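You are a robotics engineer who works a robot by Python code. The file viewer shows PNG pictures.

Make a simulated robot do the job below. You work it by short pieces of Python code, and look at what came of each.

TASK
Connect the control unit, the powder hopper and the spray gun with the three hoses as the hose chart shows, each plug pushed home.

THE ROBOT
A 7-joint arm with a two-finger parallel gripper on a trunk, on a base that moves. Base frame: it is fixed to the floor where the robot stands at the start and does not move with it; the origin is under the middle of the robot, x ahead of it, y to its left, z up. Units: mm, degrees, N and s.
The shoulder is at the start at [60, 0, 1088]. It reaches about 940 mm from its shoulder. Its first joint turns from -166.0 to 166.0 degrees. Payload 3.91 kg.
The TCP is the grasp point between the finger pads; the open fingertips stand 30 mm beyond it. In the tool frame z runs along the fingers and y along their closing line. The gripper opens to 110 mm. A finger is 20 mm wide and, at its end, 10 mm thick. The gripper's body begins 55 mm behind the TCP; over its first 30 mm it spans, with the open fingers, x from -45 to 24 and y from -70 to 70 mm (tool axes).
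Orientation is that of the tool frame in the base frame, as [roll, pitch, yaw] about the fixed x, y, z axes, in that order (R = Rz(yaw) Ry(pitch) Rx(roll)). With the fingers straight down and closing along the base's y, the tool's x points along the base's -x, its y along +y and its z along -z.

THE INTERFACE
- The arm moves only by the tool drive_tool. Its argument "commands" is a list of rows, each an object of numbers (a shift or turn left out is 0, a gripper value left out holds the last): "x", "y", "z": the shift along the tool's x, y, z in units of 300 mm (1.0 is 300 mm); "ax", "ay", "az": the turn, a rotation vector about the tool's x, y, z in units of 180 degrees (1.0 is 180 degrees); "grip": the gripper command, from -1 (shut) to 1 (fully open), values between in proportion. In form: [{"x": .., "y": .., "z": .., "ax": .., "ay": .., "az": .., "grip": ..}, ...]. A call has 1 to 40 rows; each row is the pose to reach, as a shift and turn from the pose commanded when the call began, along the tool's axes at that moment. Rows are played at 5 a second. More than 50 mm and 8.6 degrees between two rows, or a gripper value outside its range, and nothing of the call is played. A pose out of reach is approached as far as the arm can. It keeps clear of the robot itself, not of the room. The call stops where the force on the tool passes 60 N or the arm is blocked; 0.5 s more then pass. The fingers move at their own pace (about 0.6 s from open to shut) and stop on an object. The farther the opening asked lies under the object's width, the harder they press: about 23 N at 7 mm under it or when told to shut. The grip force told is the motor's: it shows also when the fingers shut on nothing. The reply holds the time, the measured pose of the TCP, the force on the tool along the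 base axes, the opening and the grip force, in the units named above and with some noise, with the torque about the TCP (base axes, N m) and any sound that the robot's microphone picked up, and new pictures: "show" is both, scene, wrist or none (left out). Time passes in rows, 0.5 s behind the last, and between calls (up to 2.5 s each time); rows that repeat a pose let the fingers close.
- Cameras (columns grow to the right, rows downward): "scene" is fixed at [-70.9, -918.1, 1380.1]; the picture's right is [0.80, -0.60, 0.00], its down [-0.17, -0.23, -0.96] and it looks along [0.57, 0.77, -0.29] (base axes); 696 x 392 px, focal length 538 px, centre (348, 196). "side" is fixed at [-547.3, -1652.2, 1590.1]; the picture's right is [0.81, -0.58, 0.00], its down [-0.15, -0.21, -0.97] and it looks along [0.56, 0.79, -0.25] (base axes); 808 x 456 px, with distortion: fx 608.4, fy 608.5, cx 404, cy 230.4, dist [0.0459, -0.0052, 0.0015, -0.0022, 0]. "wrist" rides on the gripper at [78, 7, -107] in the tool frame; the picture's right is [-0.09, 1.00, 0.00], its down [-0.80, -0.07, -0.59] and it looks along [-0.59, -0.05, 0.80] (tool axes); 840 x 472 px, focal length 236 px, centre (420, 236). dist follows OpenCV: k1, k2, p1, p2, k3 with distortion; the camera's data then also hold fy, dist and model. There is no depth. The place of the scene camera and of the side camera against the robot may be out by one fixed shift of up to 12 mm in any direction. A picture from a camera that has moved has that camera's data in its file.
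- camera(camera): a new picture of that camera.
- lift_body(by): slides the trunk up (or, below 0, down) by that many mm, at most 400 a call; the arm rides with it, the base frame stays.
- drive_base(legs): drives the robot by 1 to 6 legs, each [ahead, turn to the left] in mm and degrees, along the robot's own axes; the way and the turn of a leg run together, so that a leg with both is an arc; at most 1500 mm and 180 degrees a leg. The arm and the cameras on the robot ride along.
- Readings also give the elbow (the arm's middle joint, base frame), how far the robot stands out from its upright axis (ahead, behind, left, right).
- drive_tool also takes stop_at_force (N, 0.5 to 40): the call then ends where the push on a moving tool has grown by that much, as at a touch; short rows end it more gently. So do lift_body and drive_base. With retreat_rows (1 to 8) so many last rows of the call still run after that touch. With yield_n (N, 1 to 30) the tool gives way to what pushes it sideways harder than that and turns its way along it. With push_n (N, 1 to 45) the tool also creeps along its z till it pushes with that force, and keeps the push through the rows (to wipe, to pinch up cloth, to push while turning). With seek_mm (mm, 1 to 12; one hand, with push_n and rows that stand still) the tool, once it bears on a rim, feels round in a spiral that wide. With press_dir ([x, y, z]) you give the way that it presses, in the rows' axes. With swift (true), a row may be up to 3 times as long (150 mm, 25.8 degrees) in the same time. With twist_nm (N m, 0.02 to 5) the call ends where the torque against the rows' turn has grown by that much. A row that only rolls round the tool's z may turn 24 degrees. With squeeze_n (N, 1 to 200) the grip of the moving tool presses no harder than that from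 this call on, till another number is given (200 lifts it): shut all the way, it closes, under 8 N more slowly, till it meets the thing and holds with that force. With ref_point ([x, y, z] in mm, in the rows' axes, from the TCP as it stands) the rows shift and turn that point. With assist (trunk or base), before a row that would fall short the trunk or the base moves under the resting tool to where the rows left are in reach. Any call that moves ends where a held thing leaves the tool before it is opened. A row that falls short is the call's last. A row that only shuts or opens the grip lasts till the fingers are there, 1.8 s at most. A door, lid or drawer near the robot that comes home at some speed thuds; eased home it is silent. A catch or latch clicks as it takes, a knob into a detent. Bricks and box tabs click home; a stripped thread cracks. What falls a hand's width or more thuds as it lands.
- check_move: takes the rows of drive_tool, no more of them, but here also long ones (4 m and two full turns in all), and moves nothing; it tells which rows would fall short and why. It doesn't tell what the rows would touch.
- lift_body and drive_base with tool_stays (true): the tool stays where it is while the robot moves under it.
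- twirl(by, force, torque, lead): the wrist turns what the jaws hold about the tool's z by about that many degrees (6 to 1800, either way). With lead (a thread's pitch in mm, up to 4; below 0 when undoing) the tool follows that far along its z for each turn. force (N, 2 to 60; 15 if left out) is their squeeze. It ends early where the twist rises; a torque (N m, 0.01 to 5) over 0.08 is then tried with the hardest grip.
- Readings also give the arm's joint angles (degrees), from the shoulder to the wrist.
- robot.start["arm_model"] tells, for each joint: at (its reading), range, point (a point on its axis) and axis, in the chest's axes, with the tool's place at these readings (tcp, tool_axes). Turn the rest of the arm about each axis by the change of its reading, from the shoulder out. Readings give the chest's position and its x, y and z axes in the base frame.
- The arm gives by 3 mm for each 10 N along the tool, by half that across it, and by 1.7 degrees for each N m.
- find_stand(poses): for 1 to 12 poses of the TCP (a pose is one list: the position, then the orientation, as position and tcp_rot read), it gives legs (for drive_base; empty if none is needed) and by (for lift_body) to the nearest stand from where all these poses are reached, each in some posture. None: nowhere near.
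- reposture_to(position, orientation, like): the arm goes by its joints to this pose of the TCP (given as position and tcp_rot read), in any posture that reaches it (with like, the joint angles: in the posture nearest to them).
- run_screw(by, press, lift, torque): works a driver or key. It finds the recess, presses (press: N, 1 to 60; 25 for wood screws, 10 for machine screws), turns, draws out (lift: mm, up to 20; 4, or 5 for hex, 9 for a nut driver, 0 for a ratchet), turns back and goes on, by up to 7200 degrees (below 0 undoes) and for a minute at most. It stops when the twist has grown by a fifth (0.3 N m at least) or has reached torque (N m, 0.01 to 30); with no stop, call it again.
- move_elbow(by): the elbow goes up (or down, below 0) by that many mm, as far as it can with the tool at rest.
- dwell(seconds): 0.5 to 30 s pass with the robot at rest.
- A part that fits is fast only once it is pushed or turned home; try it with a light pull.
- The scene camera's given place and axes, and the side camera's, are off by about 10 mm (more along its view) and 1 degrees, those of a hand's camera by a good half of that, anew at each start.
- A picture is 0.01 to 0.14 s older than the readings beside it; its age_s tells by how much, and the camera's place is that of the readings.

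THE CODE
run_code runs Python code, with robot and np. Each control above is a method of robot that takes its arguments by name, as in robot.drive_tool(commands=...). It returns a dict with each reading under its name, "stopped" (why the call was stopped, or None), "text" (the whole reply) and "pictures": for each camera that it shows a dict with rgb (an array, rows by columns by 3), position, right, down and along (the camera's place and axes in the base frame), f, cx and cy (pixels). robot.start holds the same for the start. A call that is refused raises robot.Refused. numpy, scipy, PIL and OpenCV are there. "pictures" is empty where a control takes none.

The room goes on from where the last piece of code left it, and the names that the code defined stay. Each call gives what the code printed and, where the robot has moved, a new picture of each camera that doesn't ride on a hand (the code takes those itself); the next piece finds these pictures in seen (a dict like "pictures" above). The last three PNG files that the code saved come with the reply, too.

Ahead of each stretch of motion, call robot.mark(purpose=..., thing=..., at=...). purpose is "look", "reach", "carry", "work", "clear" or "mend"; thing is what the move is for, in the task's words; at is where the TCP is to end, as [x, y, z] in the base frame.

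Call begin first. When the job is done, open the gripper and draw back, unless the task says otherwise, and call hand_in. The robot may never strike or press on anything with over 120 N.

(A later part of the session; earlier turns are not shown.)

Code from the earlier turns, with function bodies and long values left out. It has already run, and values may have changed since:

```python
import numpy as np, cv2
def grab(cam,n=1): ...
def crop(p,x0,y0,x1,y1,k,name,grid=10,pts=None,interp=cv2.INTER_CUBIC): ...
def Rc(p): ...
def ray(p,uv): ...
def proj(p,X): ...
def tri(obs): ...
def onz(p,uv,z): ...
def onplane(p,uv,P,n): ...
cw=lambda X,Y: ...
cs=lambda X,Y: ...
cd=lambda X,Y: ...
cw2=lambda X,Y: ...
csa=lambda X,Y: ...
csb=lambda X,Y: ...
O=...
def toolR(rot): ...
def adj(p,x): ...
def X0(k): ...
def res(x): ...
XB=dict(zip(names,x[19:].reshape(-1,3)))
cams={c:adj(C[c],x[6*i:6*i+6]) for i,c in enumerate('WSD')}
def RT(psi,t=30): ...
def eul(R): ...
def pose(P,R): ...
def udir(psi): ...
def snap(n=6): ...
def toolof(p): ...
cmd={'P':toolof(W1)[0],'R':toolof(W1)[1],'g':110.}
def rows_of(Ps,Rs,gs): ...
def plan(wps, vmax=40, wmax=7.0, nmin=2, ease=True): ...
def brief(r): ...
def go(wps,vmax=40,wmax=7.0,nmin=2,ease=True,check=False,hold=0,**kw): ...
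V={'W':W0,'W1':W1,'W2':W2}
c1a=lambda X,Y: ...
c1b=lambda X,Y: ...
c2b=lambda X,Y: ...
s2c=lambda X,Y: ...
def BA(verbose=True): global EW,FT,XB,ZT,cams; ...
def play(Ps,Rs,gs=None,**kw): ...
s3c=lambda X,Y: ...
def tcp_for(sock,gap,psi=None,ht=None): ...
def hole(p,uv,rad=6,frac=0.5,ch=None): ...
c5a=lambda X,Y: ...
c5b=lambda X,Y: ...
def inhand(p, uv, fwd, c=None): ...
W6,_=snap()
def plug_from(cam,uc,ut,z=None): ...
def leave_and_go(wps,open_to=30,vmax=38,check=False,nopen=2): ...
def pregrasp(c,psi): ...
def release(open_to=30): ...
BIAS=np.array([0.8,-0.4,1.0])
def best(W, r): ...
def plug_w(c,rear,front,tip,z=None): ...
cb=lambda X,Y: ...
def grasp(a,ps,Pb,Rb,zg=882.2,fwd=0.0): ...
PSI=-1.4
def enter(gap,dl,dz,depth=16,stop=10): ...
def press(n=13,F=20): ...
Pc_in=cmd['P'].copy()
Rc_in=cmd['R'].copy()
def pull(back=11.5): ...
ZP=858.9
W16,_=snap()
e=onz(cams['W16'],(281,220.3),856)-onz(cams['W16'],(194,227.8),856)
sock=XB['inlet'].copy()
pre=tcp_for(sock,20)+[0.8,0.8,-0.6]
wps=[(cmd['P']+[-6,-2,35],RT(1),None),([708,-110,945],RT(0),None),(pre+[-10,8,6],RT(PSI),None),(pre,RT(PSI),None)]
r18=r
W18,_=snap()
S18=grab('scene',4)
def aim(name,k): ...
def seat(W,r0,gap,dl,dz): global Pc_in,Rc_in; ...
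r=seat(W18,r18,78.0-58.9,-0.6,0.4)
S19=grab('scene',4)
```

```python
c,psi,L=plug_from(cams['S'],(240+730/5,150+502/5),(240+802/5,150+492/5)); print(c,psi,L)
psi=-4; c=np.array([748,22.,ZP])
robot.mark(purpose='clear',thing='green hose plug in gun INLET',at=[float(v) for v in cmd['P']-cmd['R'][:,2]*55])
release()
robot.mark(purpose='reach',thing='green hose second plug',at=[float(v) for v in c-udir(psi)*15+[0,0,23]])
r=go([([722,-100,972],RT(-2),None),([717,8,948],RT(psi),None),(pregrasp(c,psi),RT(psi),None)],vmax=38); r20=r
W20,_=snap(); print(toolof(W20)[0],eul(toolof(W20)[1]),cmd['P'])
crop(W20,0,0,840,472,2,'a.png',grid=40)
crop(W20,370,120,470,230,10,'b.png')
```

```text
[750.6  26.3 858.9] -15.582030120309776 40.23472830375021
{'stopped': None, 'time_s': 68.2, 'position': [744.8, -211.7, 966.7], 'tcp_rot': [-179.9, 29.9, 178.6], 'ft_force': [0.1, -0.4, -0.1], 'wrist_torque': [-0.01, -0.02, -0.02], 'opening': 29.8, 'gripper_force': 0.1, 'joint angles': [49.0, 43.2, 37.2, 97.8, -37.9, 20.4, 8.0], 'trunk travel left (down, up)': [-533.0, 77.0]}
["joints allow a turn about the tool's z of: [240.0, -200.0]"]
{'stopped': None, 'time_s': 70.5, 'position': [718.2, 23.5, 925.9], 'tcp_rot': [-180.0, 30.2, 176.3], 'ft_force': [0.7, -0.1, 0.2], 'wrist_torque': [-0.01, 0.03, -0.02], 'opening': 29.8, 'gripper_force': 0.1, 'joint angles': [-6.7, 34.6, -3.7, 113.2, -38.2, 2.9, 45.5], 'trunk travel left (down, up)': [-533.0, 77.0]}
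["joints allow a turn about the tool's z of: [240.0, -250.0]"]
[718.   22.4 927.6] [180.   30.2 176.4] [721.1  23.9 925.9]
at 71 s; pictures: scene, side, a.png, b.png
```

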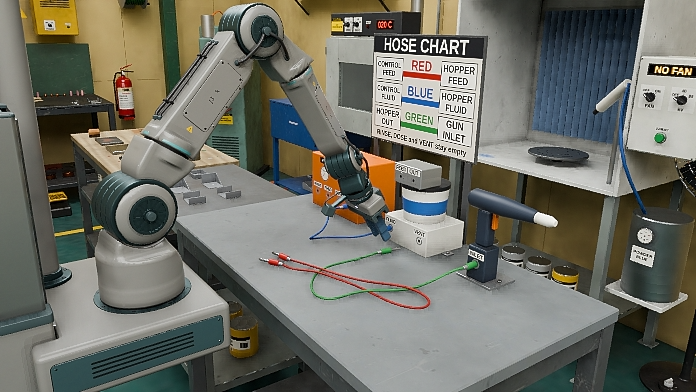

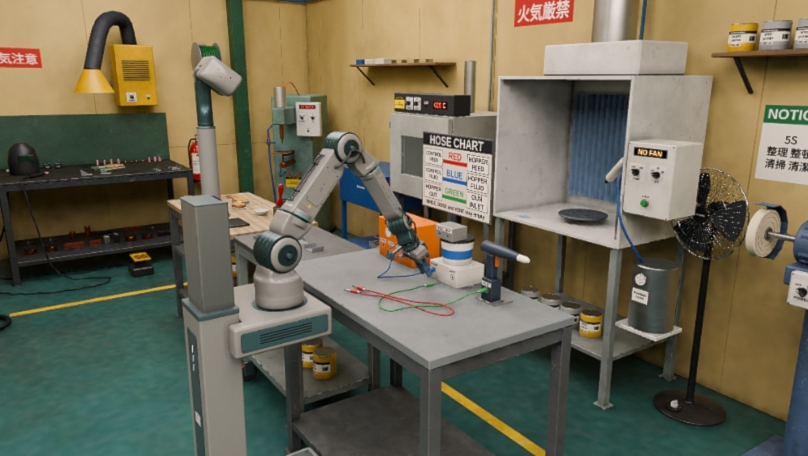

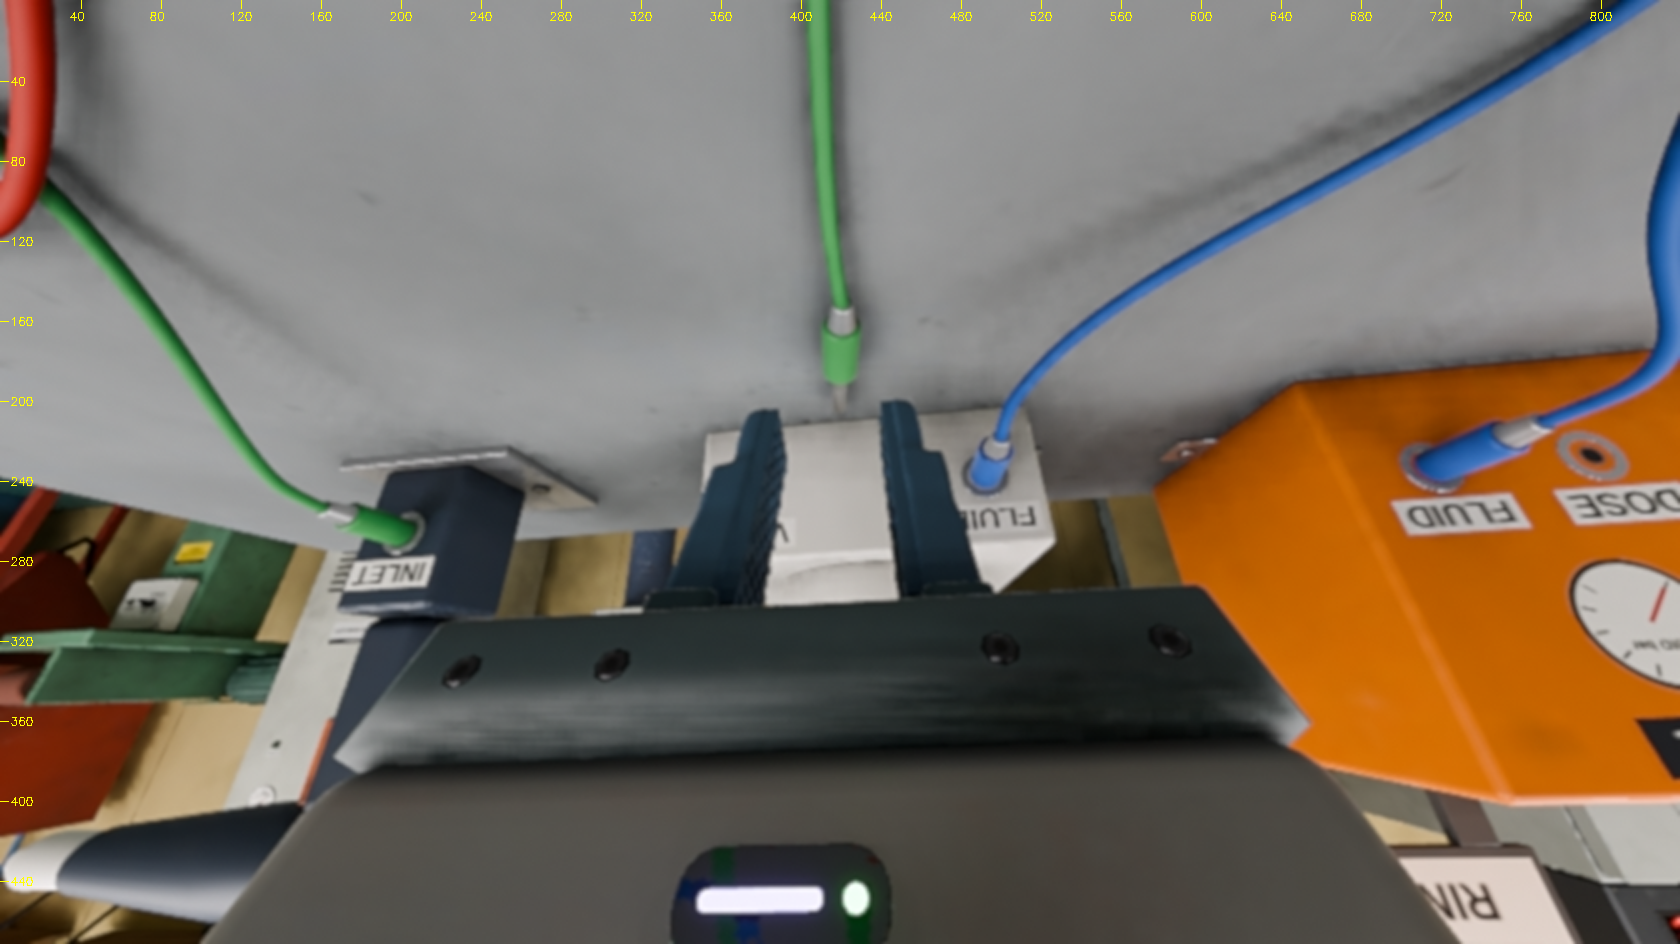

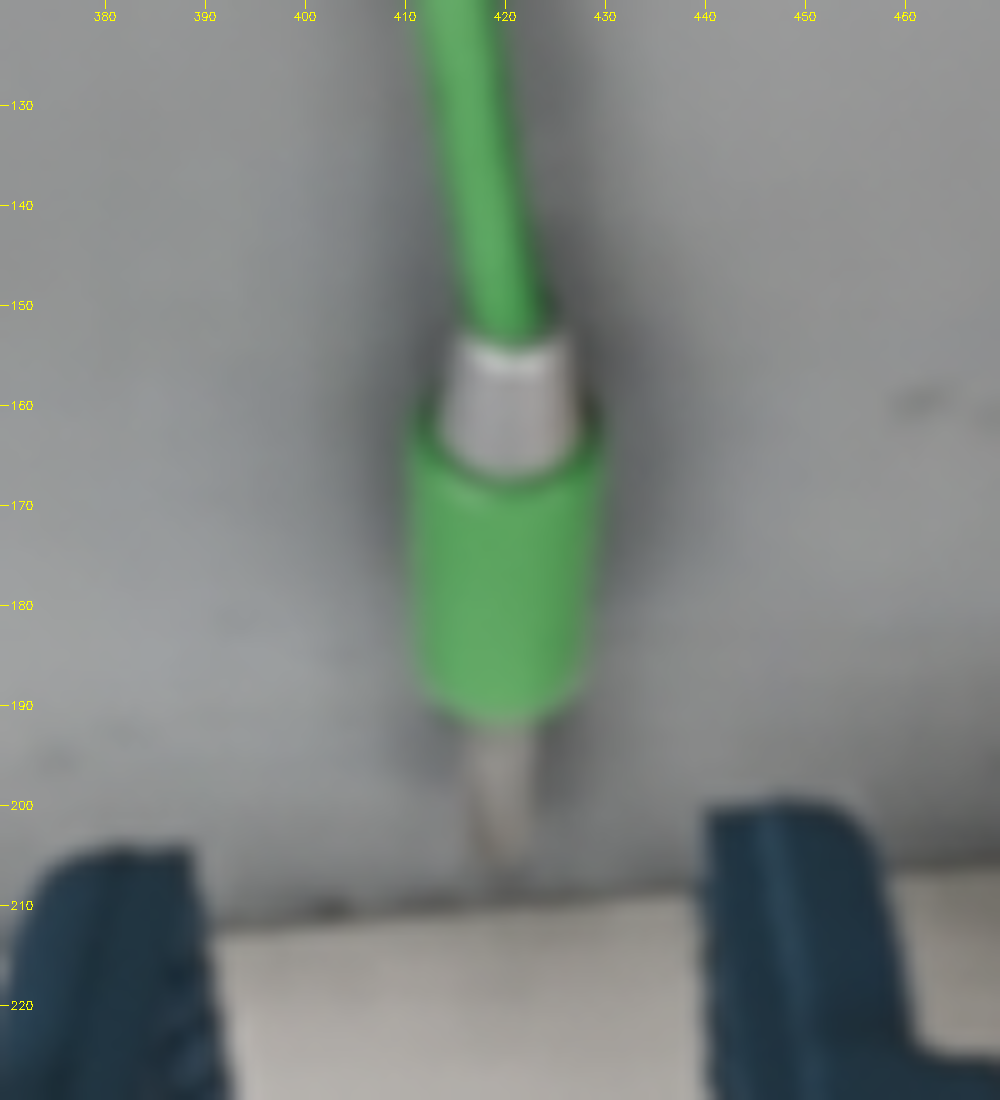

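```python
cw_,Pb,Rb=best(W20,r20); a,b,t,ps=plug_w(cw_,cb(508,504),cb(503,726),cb(498,862))
print(a,b,t,ps,np.linalg.norm(b-a),np.linalg.norm(t-a),Pb)
assert abs(ps+6)<8 and 24<np.linalg.norm(b-a)<30
r=grasp(a,ps,Pb,Rb,fwd=0.2)
W21,_=snap(); print(toolof(W21)[0],eul(toolof(W21)[1]))
crop(W21,370,170,470,270,10,'b.png',pts=np.array([(414,217),(417,236.2),(420.6,245.0)])-0.5)
```

```text
[734.4  26.  865.9] [761.2  22.  865.9] [791.1  17.7 860.4] -8.303722927675906 27.151431442186336 57.58124087700957 [718.5  22.7 927.3]
{'stopped': None, 'time_s': 73.2, 'position': [733.3, 26.7, 881.2], 'tcp_rot': [-180.0, 30.1, 171.4], 'ft_force': [0.0, 0.1, 0.1], 'wrist_torque': [-0.02, -0.03, 0.01], 'opening': 12.6, 'gripper_force': 22.8, 'joint angles': [-14.7, 42.3, -12.2, 109.4, -34.0, -0.3, 50.3], 'trunk travel left (down, up)': [-533.0, 77.0]}
['mean force: [-0.18, 0.1, 0.46]', "joints allow a turn about the tool's z of: [320.0, -350.0]"]
[733.7  26.2 880.9] [179.9  30.1 171.5]
at 73 s; pictures: scene, side, b.png
```

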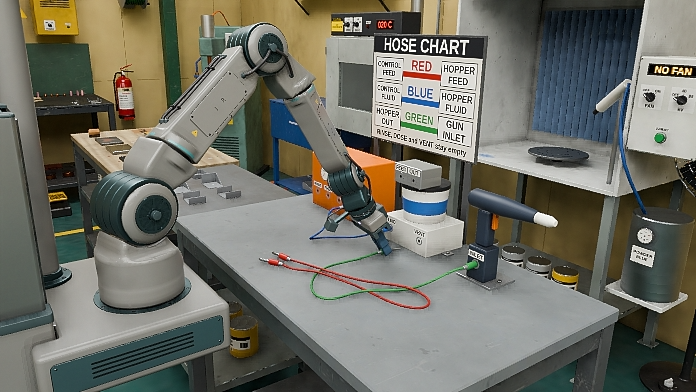

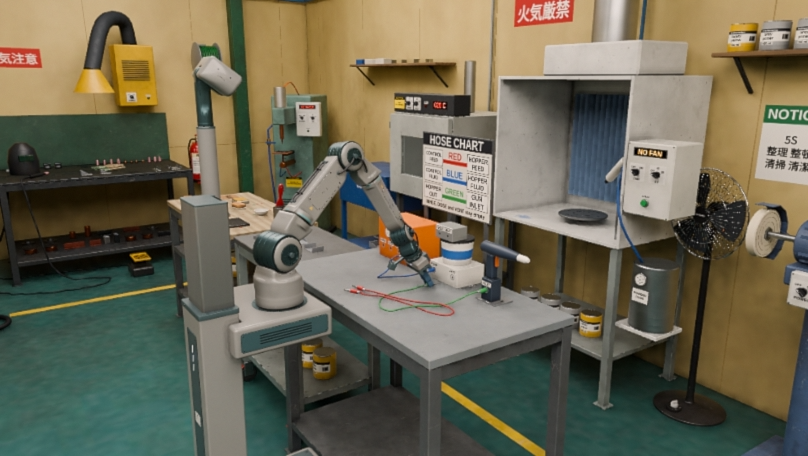

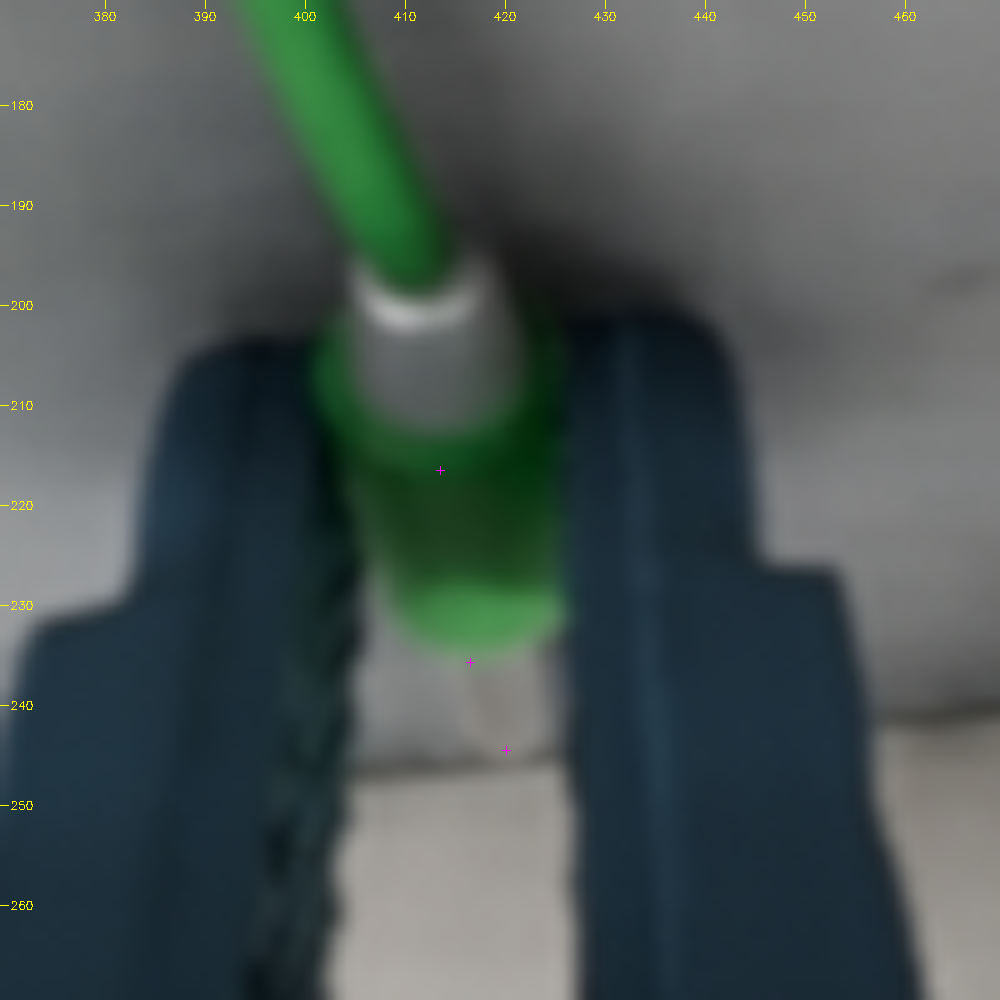

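```python
sock=XB['hout'].copy()
off=cmd['P']-best(W21,r)[1]; print(off)
pre=tcp_for(sock,20)+off
robot.mark(purpose='carry',thing='green hose plug to hopper OUT',at=[float(v) for v in tcp_for(sock,0)])
wps=[(cmd['P']+[-12,0,40],RT(-7),None),([716,12,1020],RT(-3),None),(pre,RT(PSI),None)]
r=go(wps,vmax=26); r22=r
W22,_=snap(); print(toolof(W22)[0],eul(toolof(W22)[1]),cmd['P'])
S22=grab('scene',4)
crop(W22,0,0,840,472,2,'a.png',grid=40)
crop(W22,390,195,450,285,12,'b.png',pts=[proj(adj(W22,EW),sock)-0.5])
crop(S22,240,130,520,340,5,'c.png')
```

```text
[ 2.9  1.3 -0.7]
{'stopped': None, 'time_s': 75.7, 'position': [730.5, 6.4, 1060.7], 'tcp_rot': [-179.9, 30.1, 178.5], 'ft_force': [0.9, 0.4, -1.2], 'wrist_torque': [0.0, 0.04, -0.04], 'opening': 12.6, 'gripper_force': 23.2, 'joint angles': [19.8, 24.3, 26.4, 105.9, -30.8, 24.5, 28.3], 'trunk travel left (down, up)': [-533.0, 77.0]}
["joints allow a turn about the tool's z of: [220.0, -230.0]"]
[ 731.8    6.1 1060.4] [-180.    30.1  178.5] [ 734.6    6.9 1060.1]
at 76 s; pictures: scene, side, a.png, b.png, c.png
```

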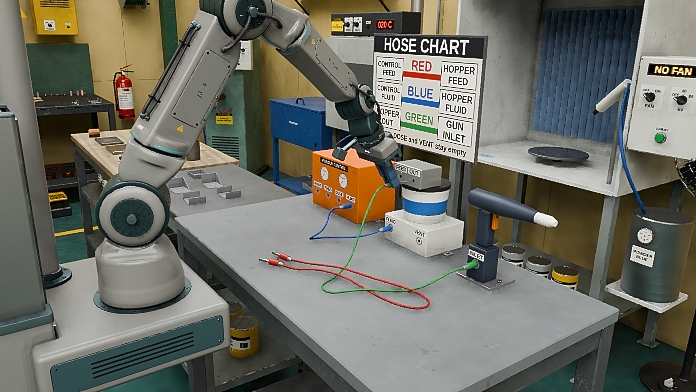

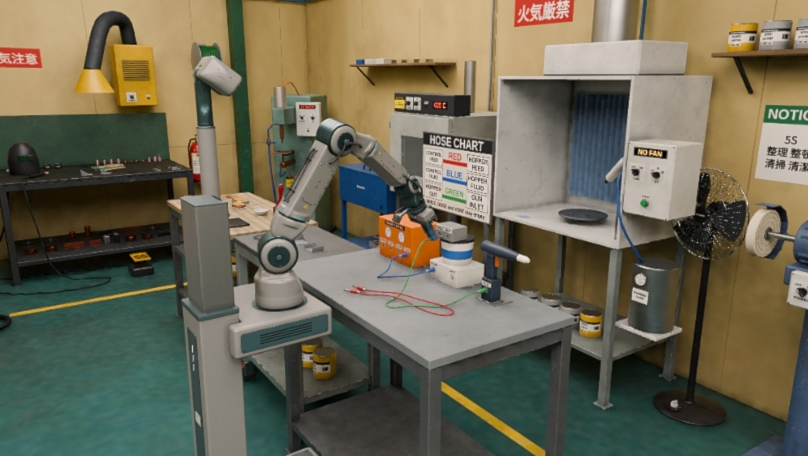

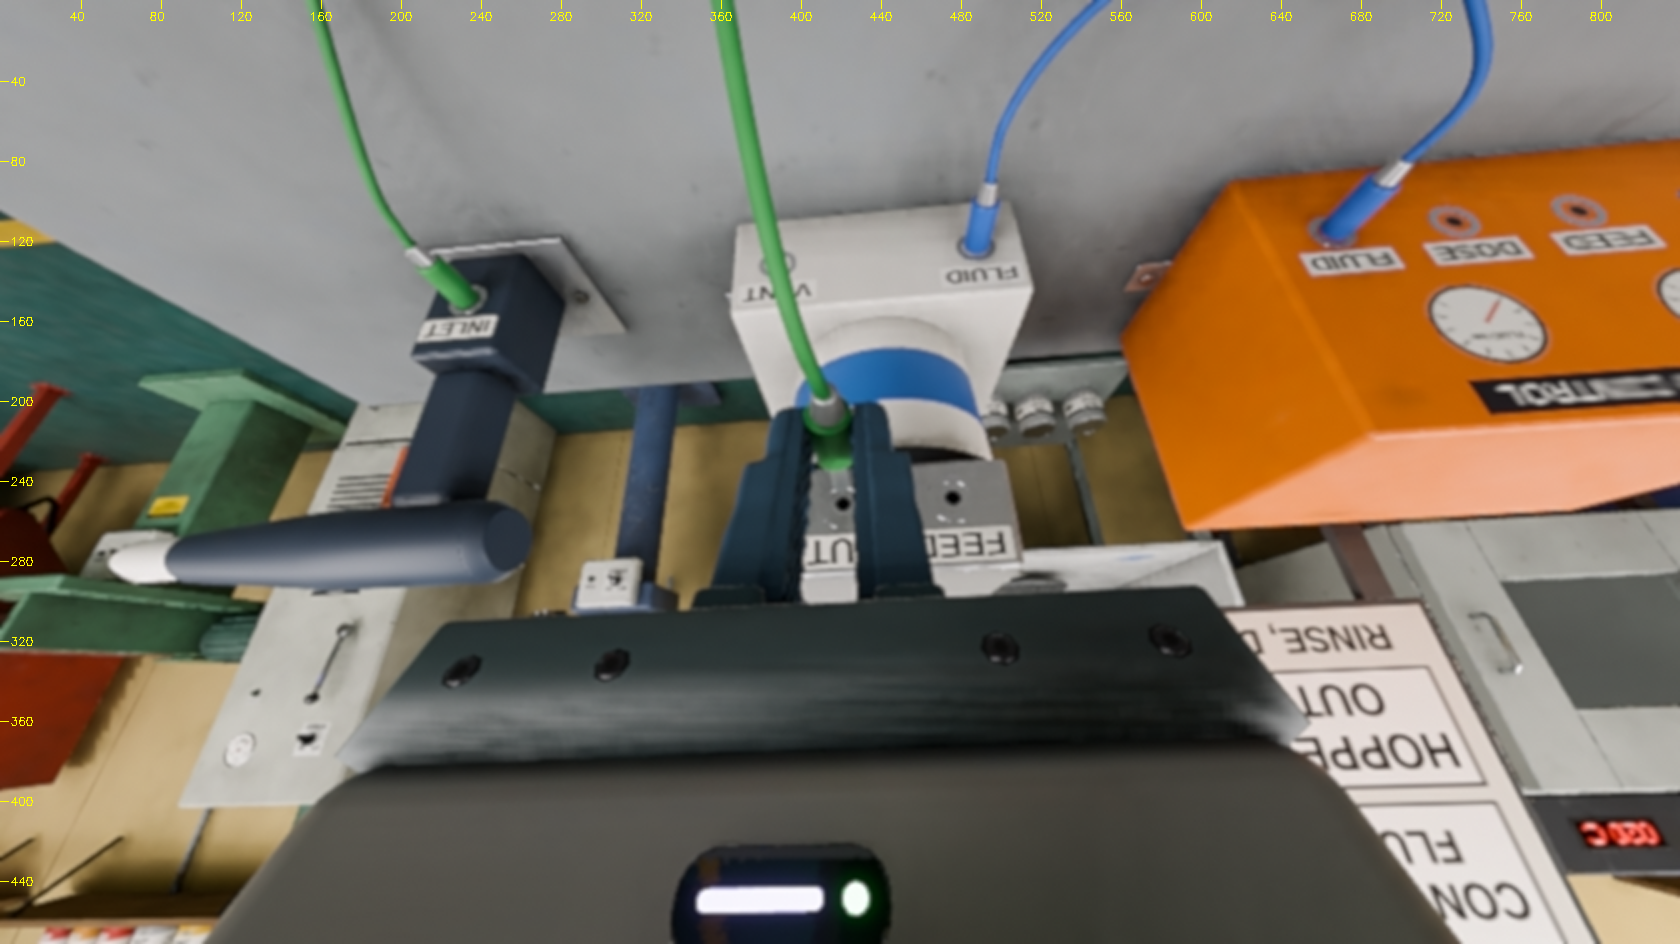

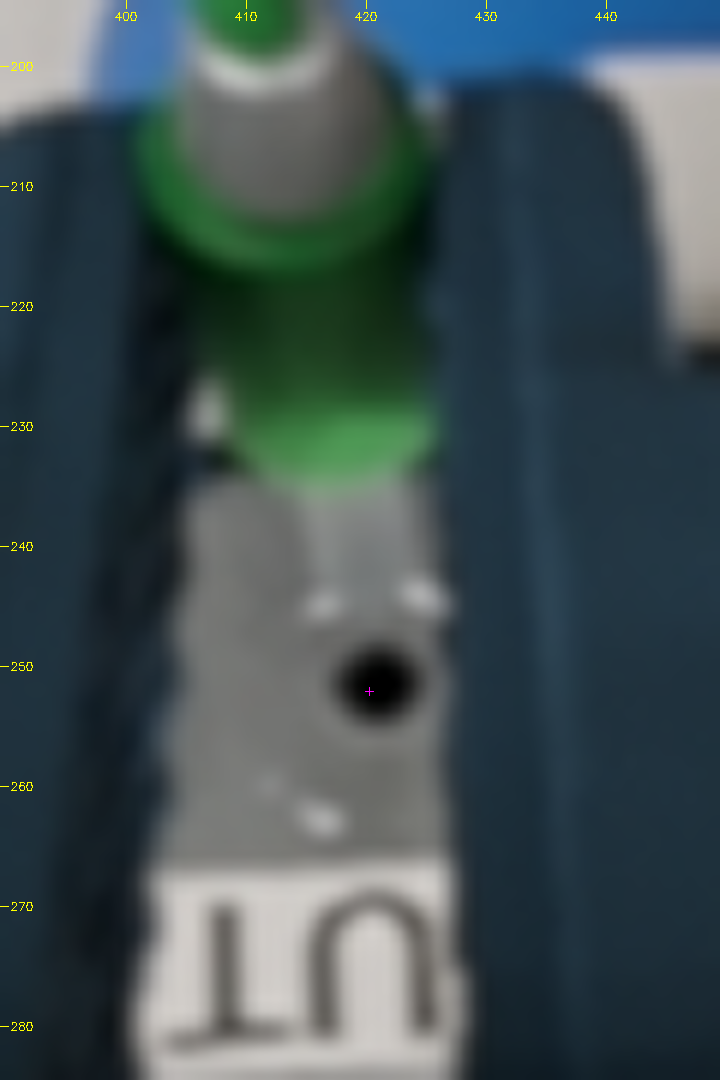

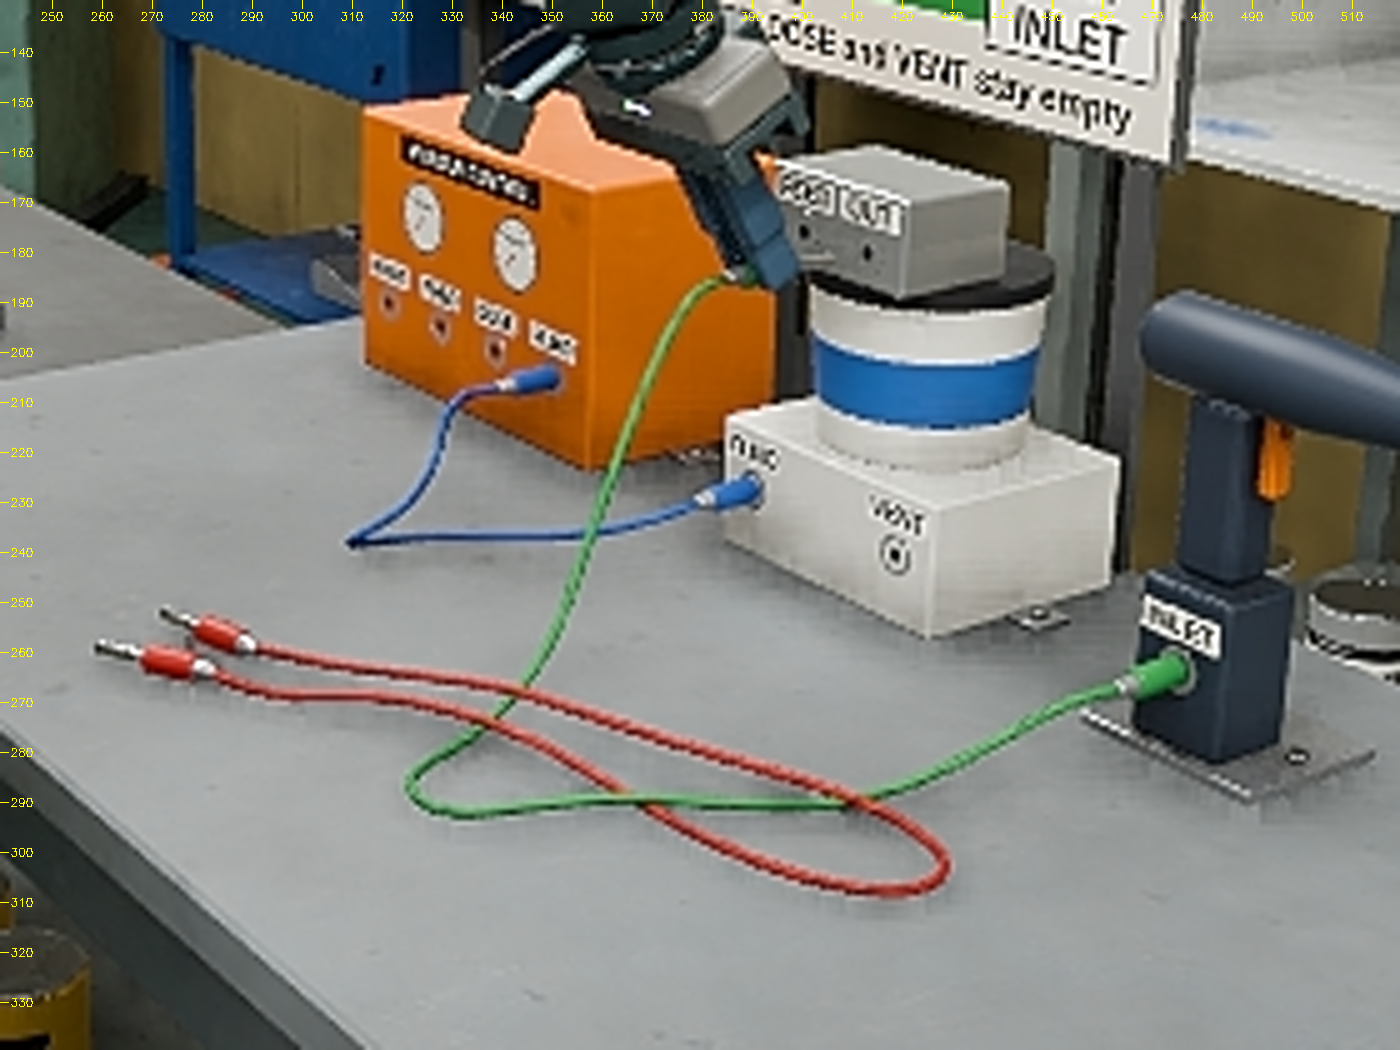

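```python
V['W22']=W22
for k,uv,rad in [('hout',(421.6,252),6),('hfeed',(476.5,248.7),6),('c3',(727.3,110.7),5),('c2',(789.7,105.3),6)]:
    O[k]['W22']=hole(W22,uv,rad); print(k,O[k]['W22'])
O['hBL']['W22']=(505.3,100.5); O['hBR']['W22']=(369,113); O['cTR']['W22']=(687,217)
BA(False); print(XB['inlet'],XB['hout'],XB['hfeed'],XB['c2'],XB['c4'],XB['hfluid'],EW,ZT)
print('ref1',inhand(W6,(419.9,246.2),63.9),'ref2',aim('W13','c4'),'ref3',aim('W18','inlet'),'now',aim('W22','hout'))
d=XB['hfeed']-XB['hout']; print(np.degrees(np.arctan2(-d[0],d[1])))
```

```text
hout [421.6 252. ]
hfeed [476.5 248.9]
c3 [727.1 110.8]
c2 [789.5 105.4]
[ 805.5 -213.   896.1] [ 810.6    2.7 1037. ] [ 811.8   50.6 1037. ] [820.5 387.4 900.4] [817.7 266.9 900.5] [812.9  82.5 888.9] [ 2.5 -3.7  5.6  0.5  0.1 -0.5] 852.3678800764295
ref1 [ 63.9  -1.2 -23.7] ref2 [ 81.8  -1.2 -25.2] ref3 [ 78.   -1.5 -23.4] now [ 78.7  -0.7 -24. ]
-1.35789992154896
at 76 s; pictures: none, as the robot has not moved
```

```python
robot.mark(purpose='work',thing='green hose plug into hopper OUT',at=[float(v) for v in tcp_for(XB['hout'],-29)])
def seat(W,r0,gap,dl,dz,back=12):
    global Pc_in,Rc_in
    Pst=best(W,r0)[1]; tr=lambda r:print('  depth',round((np.array(r['position'])+BIAS-Pst)@udir(PSI)-gap,1))
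    r=enter(gap,dl,dz); Pc_in=cmd['P'].copy(); Rc_in=cmd['R'].copy(); tr(r)
    Wa,_=snap(3); crop(Wa,390,195,450,285,8,'a.png')
    if r['stopped'] is not None or abs(r['ft_force'][0])>7: return None
    r=press(); tr(r)
    Wa,_=snap(3); crop(Wa,390,195,450,285,8,'a.png')
    if 'snap' not in r['text'] or r['ft_force'][0]>-16: return None
    r=pull(back); tr(r)
    Wa,_=snap(3); crop(Wa,390,195,450,285,8,'b.png')
    return r
r=seat(W22,r22,78.7-58.4,0.2,-0.1)
S23=grab('scene',6); crop(S23,245,225,385,310,10,'c.png')
```

```text
{'stopped': None, 'time_s': 78.4, 'position': [765.4, 3.9, 1058.7], 'tcp_rot': [-179.7, 29.9, 178.6], 'ft_force': [-2.1, -1.5, 0.9], 'wrist_torque': [-0.04, 0.03, -0.12], 'opening': 12.6, 'gripper_force': 23.2, 'joint angles': [18.4, 29.2, 26.0, 98.3, -31.0, 27.8, 26.9], 'trunk travel left (down, up)': [-533.0, 77.0]}
["joints allow a turn about the tool's z of: [220.0, -220.0]"]
  depth 14.4
{'stopped': None, 'time_s': 81.2, 'position': [782.7, 4.1, 1059.8], 'tcp_rot': [-179.6, 29.5, 178.7], 'ft_force': [-14.0, -2.6, 0.0], 'wrist_torque': [-0.07, 0.27, -0.12], 'opening': 12.6, 'gripper_force': 23.0, 'joint angles': [17.8, 31.7, 26.0, 94.0, -30.7, 30.3, 25.7], 'trunk travel left (down, up)': [-533.0, 77.0]}
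['mean force: [-9.69, -1.99, 0.18]', "joints allow a turn about the tool's z of: [210.0, -220.0]", 'heard: snap']
  depth 31.7
at 81 s; pictures: scene, side, a.png, c.png
```

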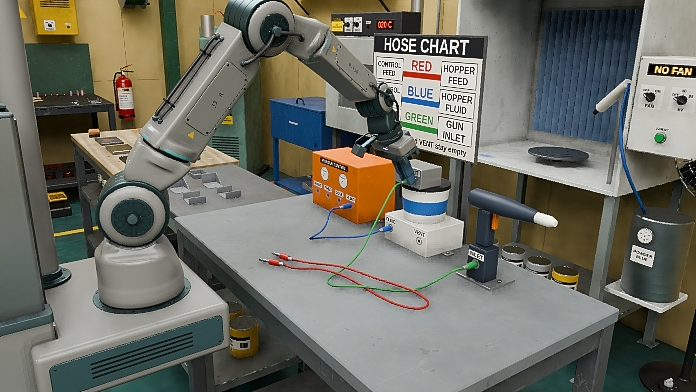

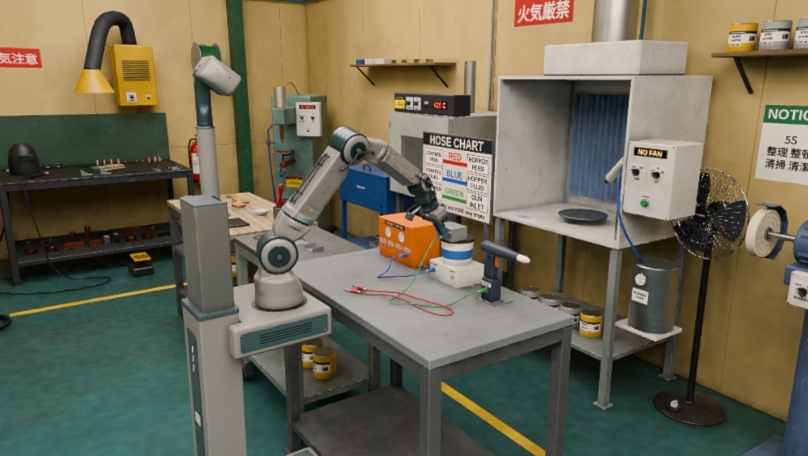

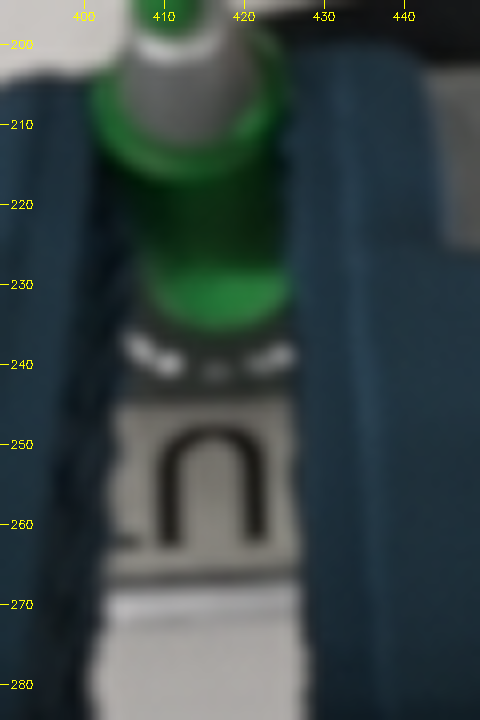

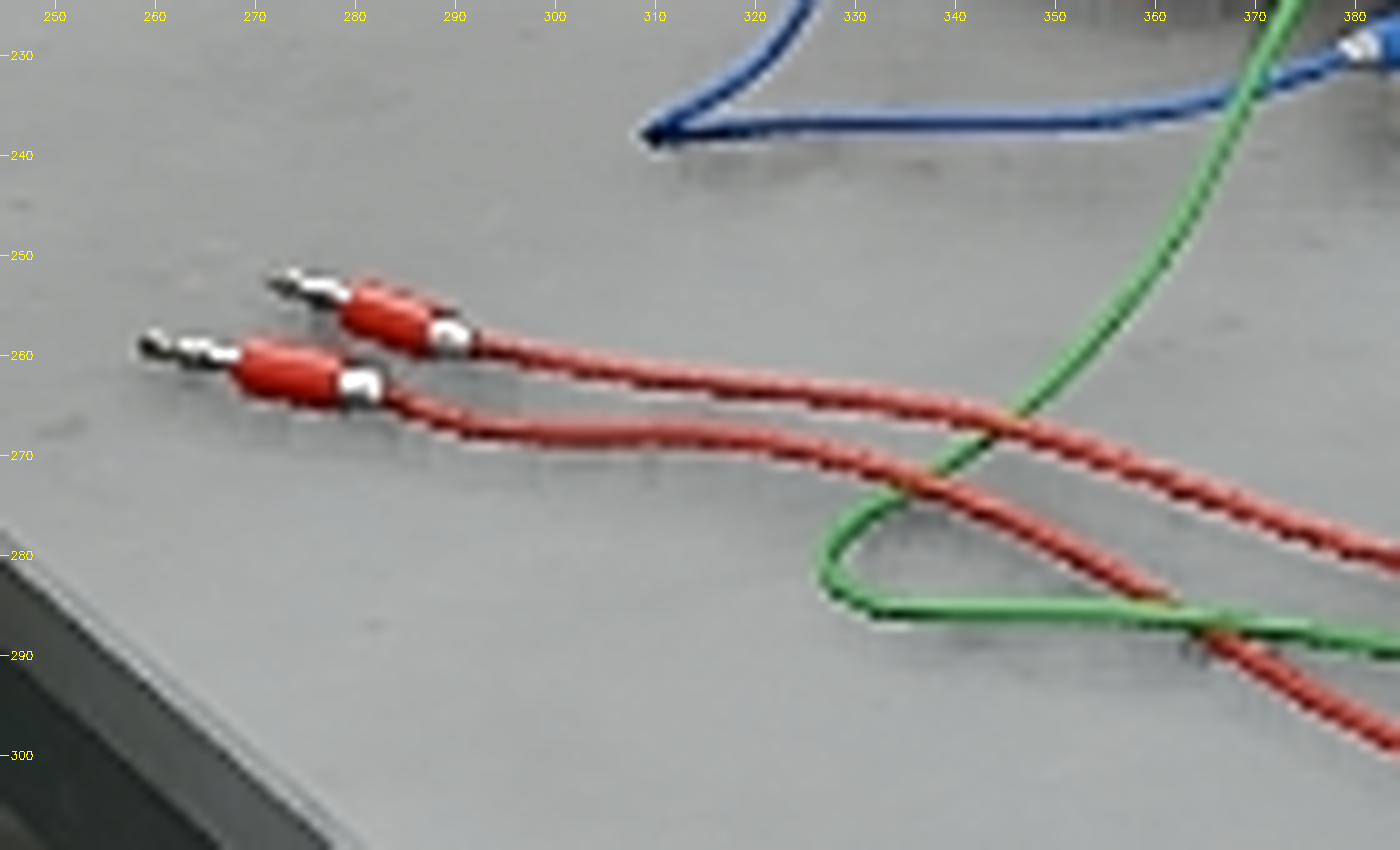

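```python
r=pull(9.5)
Wa,_=snap(3); crop(Wa,390,195,450,285,8,'b.png'); print(toolof(Wa)[0])
cr=lambda X,Y:(245+X/10,225+Y/10)
print(plug_from(cams['S'],cr(388,318),cr(270,282)), plug_from(cams['S'],cr(288,374),cr(139,345)))
print(onz(cams['S'],cr(450,337),ZP),onz(cams['S'],cr(360,387),ZP))
S24=grab('scene',6)
def trace(pts,cam='S',z=856): return [onz(cams[cam],uv,z) for uv in pts]
pp=trace([(292,259),(320,264),(346,268),(380,280),(405,288),(422,296),(429,303),(420,309),(400,306),(380,298),(363,287),(336,273),(310,269),(292,268),(283,264)])
print(np.array(pp)); print('red length',np.linalg.norm(np.diff(pp,axis=0),axis=1).sum())
```

```text
{'stopped': None, 'time_s': 82.3, 'position': [780.7, 3.6, 1060.6], 'tcp_rot': [-179.8, 30.3, 178.7], 'ft_force': [6.5, -1.4, -0.1], 'wrist_torque': [-0.06, -0.1, -0.08], 'opening': 12.6, 'gripper_force': 22.6, 'joint angles': [17.7, 30.9, 25.6, 95.5, -31.0, 28.3, 26.3], 'trunk travel left (down, up)': [-533.0, 77.0]}
['mean force: [5.87, -2.54, -0.29]', "joints allow a turn about the tool's z of: [220.0, -220.0]"]
[ 784.     3.3 1059.7]
(array([519.1, 136.5, 858.9]), np.float64(109.6140475436267), np.float64(37.995477619389966)) (array([483. , 121. , 858.9]), np.float64(120.87157188633834), np.float64(40.943875823775535))
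[525.6 118.  858.9] [493.3 104.8 858.9]
[[ 532.   119.5  856. ]
 [ 571.4   56.6  856. ]
 [ 608.8    3.2  856. ]
 [ 633.4  -91.3  856. ]
 [ 652.7 -152.5  856. ]
 [ 657.1 -200.5  856. ]
 [ 647.5 -230.9  856. ]
 [ 615.  -238.5  856. ]
 [ 590.4 -206.3  856. ]
 [ 579.1 -156.8  856. ]
 [ 581.1  -96.8  856. ]
 [ 573.9   -5.8  856. ]
 [ 536.8   46.3  856. ]
 [ 505.4   74.8  856. ]
 [ 499.5  106.3  856. ]]
red length 795.8435102101275
at 82 s; pictures: scene, side, b.png
```

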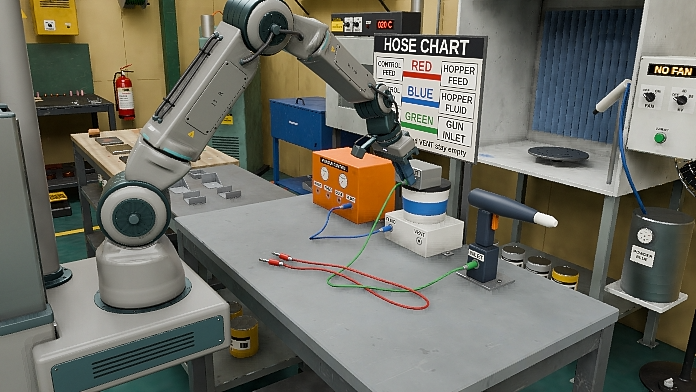

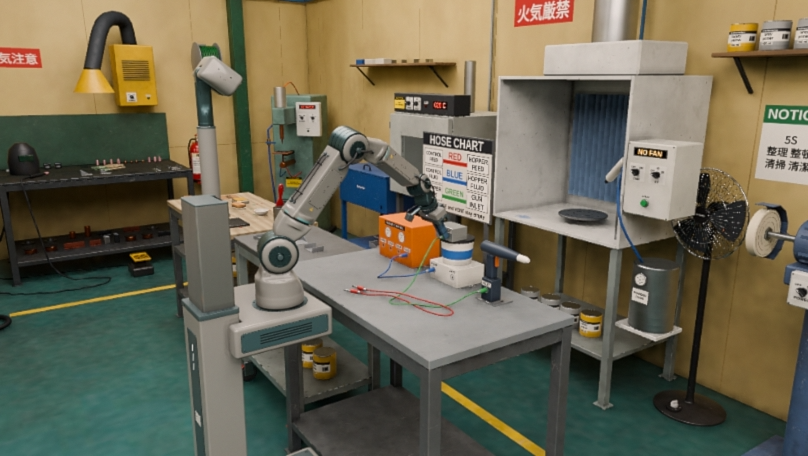

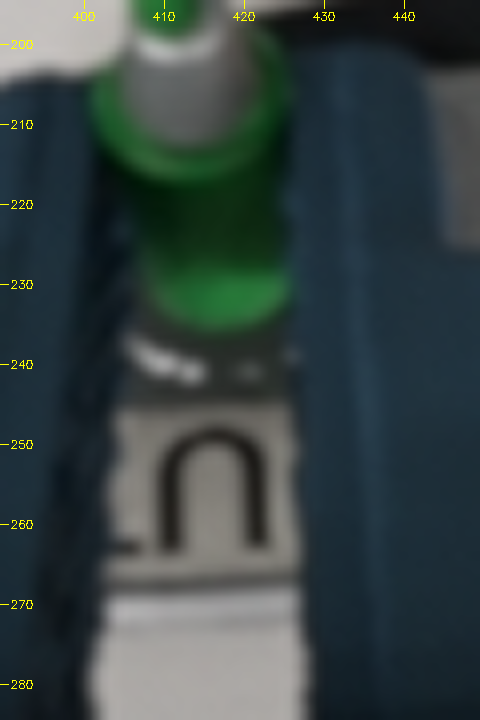

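```python
c=np.array([519.,136.5,ZP]); psi=109
robot.mark(purpose='clear',thing='green hose plug in hopper OUT',at=[float(v) for v in cmd['P']-cmd['R'][:,2]*55])
release(28)
robot.mark(purpose='reach',thing='red hose plug',at=[float(v) for v in c-udir(psi)*15+[0,0,23]])
wps=[([660,50,1105],RT(35),None),([548,98,1000],RT(92),None),(pregrasp(c,psi),RT(psi),None)]
Ps,Rs,gs=plan(wps,38); ck=robot.check_move(commands=rows_of(Ps,Rs,gs))['text']; print(ck)
if 'every row is in reach' in ck:
    r=go(wps,vmax=38); r25=r
    W25,_=snap(); print(toolof(W25)[0],eul(toolof(W25)[1]),cmd['P'])
    crop(W25,0,0,840,472,2,'a.png',grid=40)
    crop(W25,370,120,500,230,10,'b.png')
```

```text
{'stopped': None, 'time_s': 84.8, 'position': [751.4, 5.6, 1107.1], 'tcp_rot': [179.9, 29.9, 178.4], 'ft_force': [0.6, 0.4, -0.2], 'wrist_torque': [0.0, -0.01, -0.01], 'opening': 27.7, 'gripper_force': 0.0, 'joint angles': [21.5, 24.1, 29.4, 98.2, -25.9, 32.5, 22.6], 'trunk travel left (down, up)': [-533.0, 77.0]}
["joints allow a turn about the tool's z of: [220.0, -220.0]"]
every row is in reach
{'stopped': None, 'time_s': 89.0, 'position': [526.0, 109.6, 924.9], 'tcp_rot': [179.9, 30.1, -70.6], 'ft_force': [-0.7, -0.7, -0.6], 'wrist_torque': [0.02, -0.02, -0.02], 'opening': 27.7, 'gripper_force': 0.0, 'joint angles': [49.7, 54.6, 67.0, 124.0, -31.0, 39.6, -75.8], 'trunk travel left (down, up)': [-533.0, 77.0]}
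["joints allow a turn about the tool's z of: [320.0, -130.0]"]
[527.9 110.6 925.4] [180.   30.2 -70.7] [527.8 111.  925.9]
at 89 s; pictures: scene, side, a.png, b.png
```

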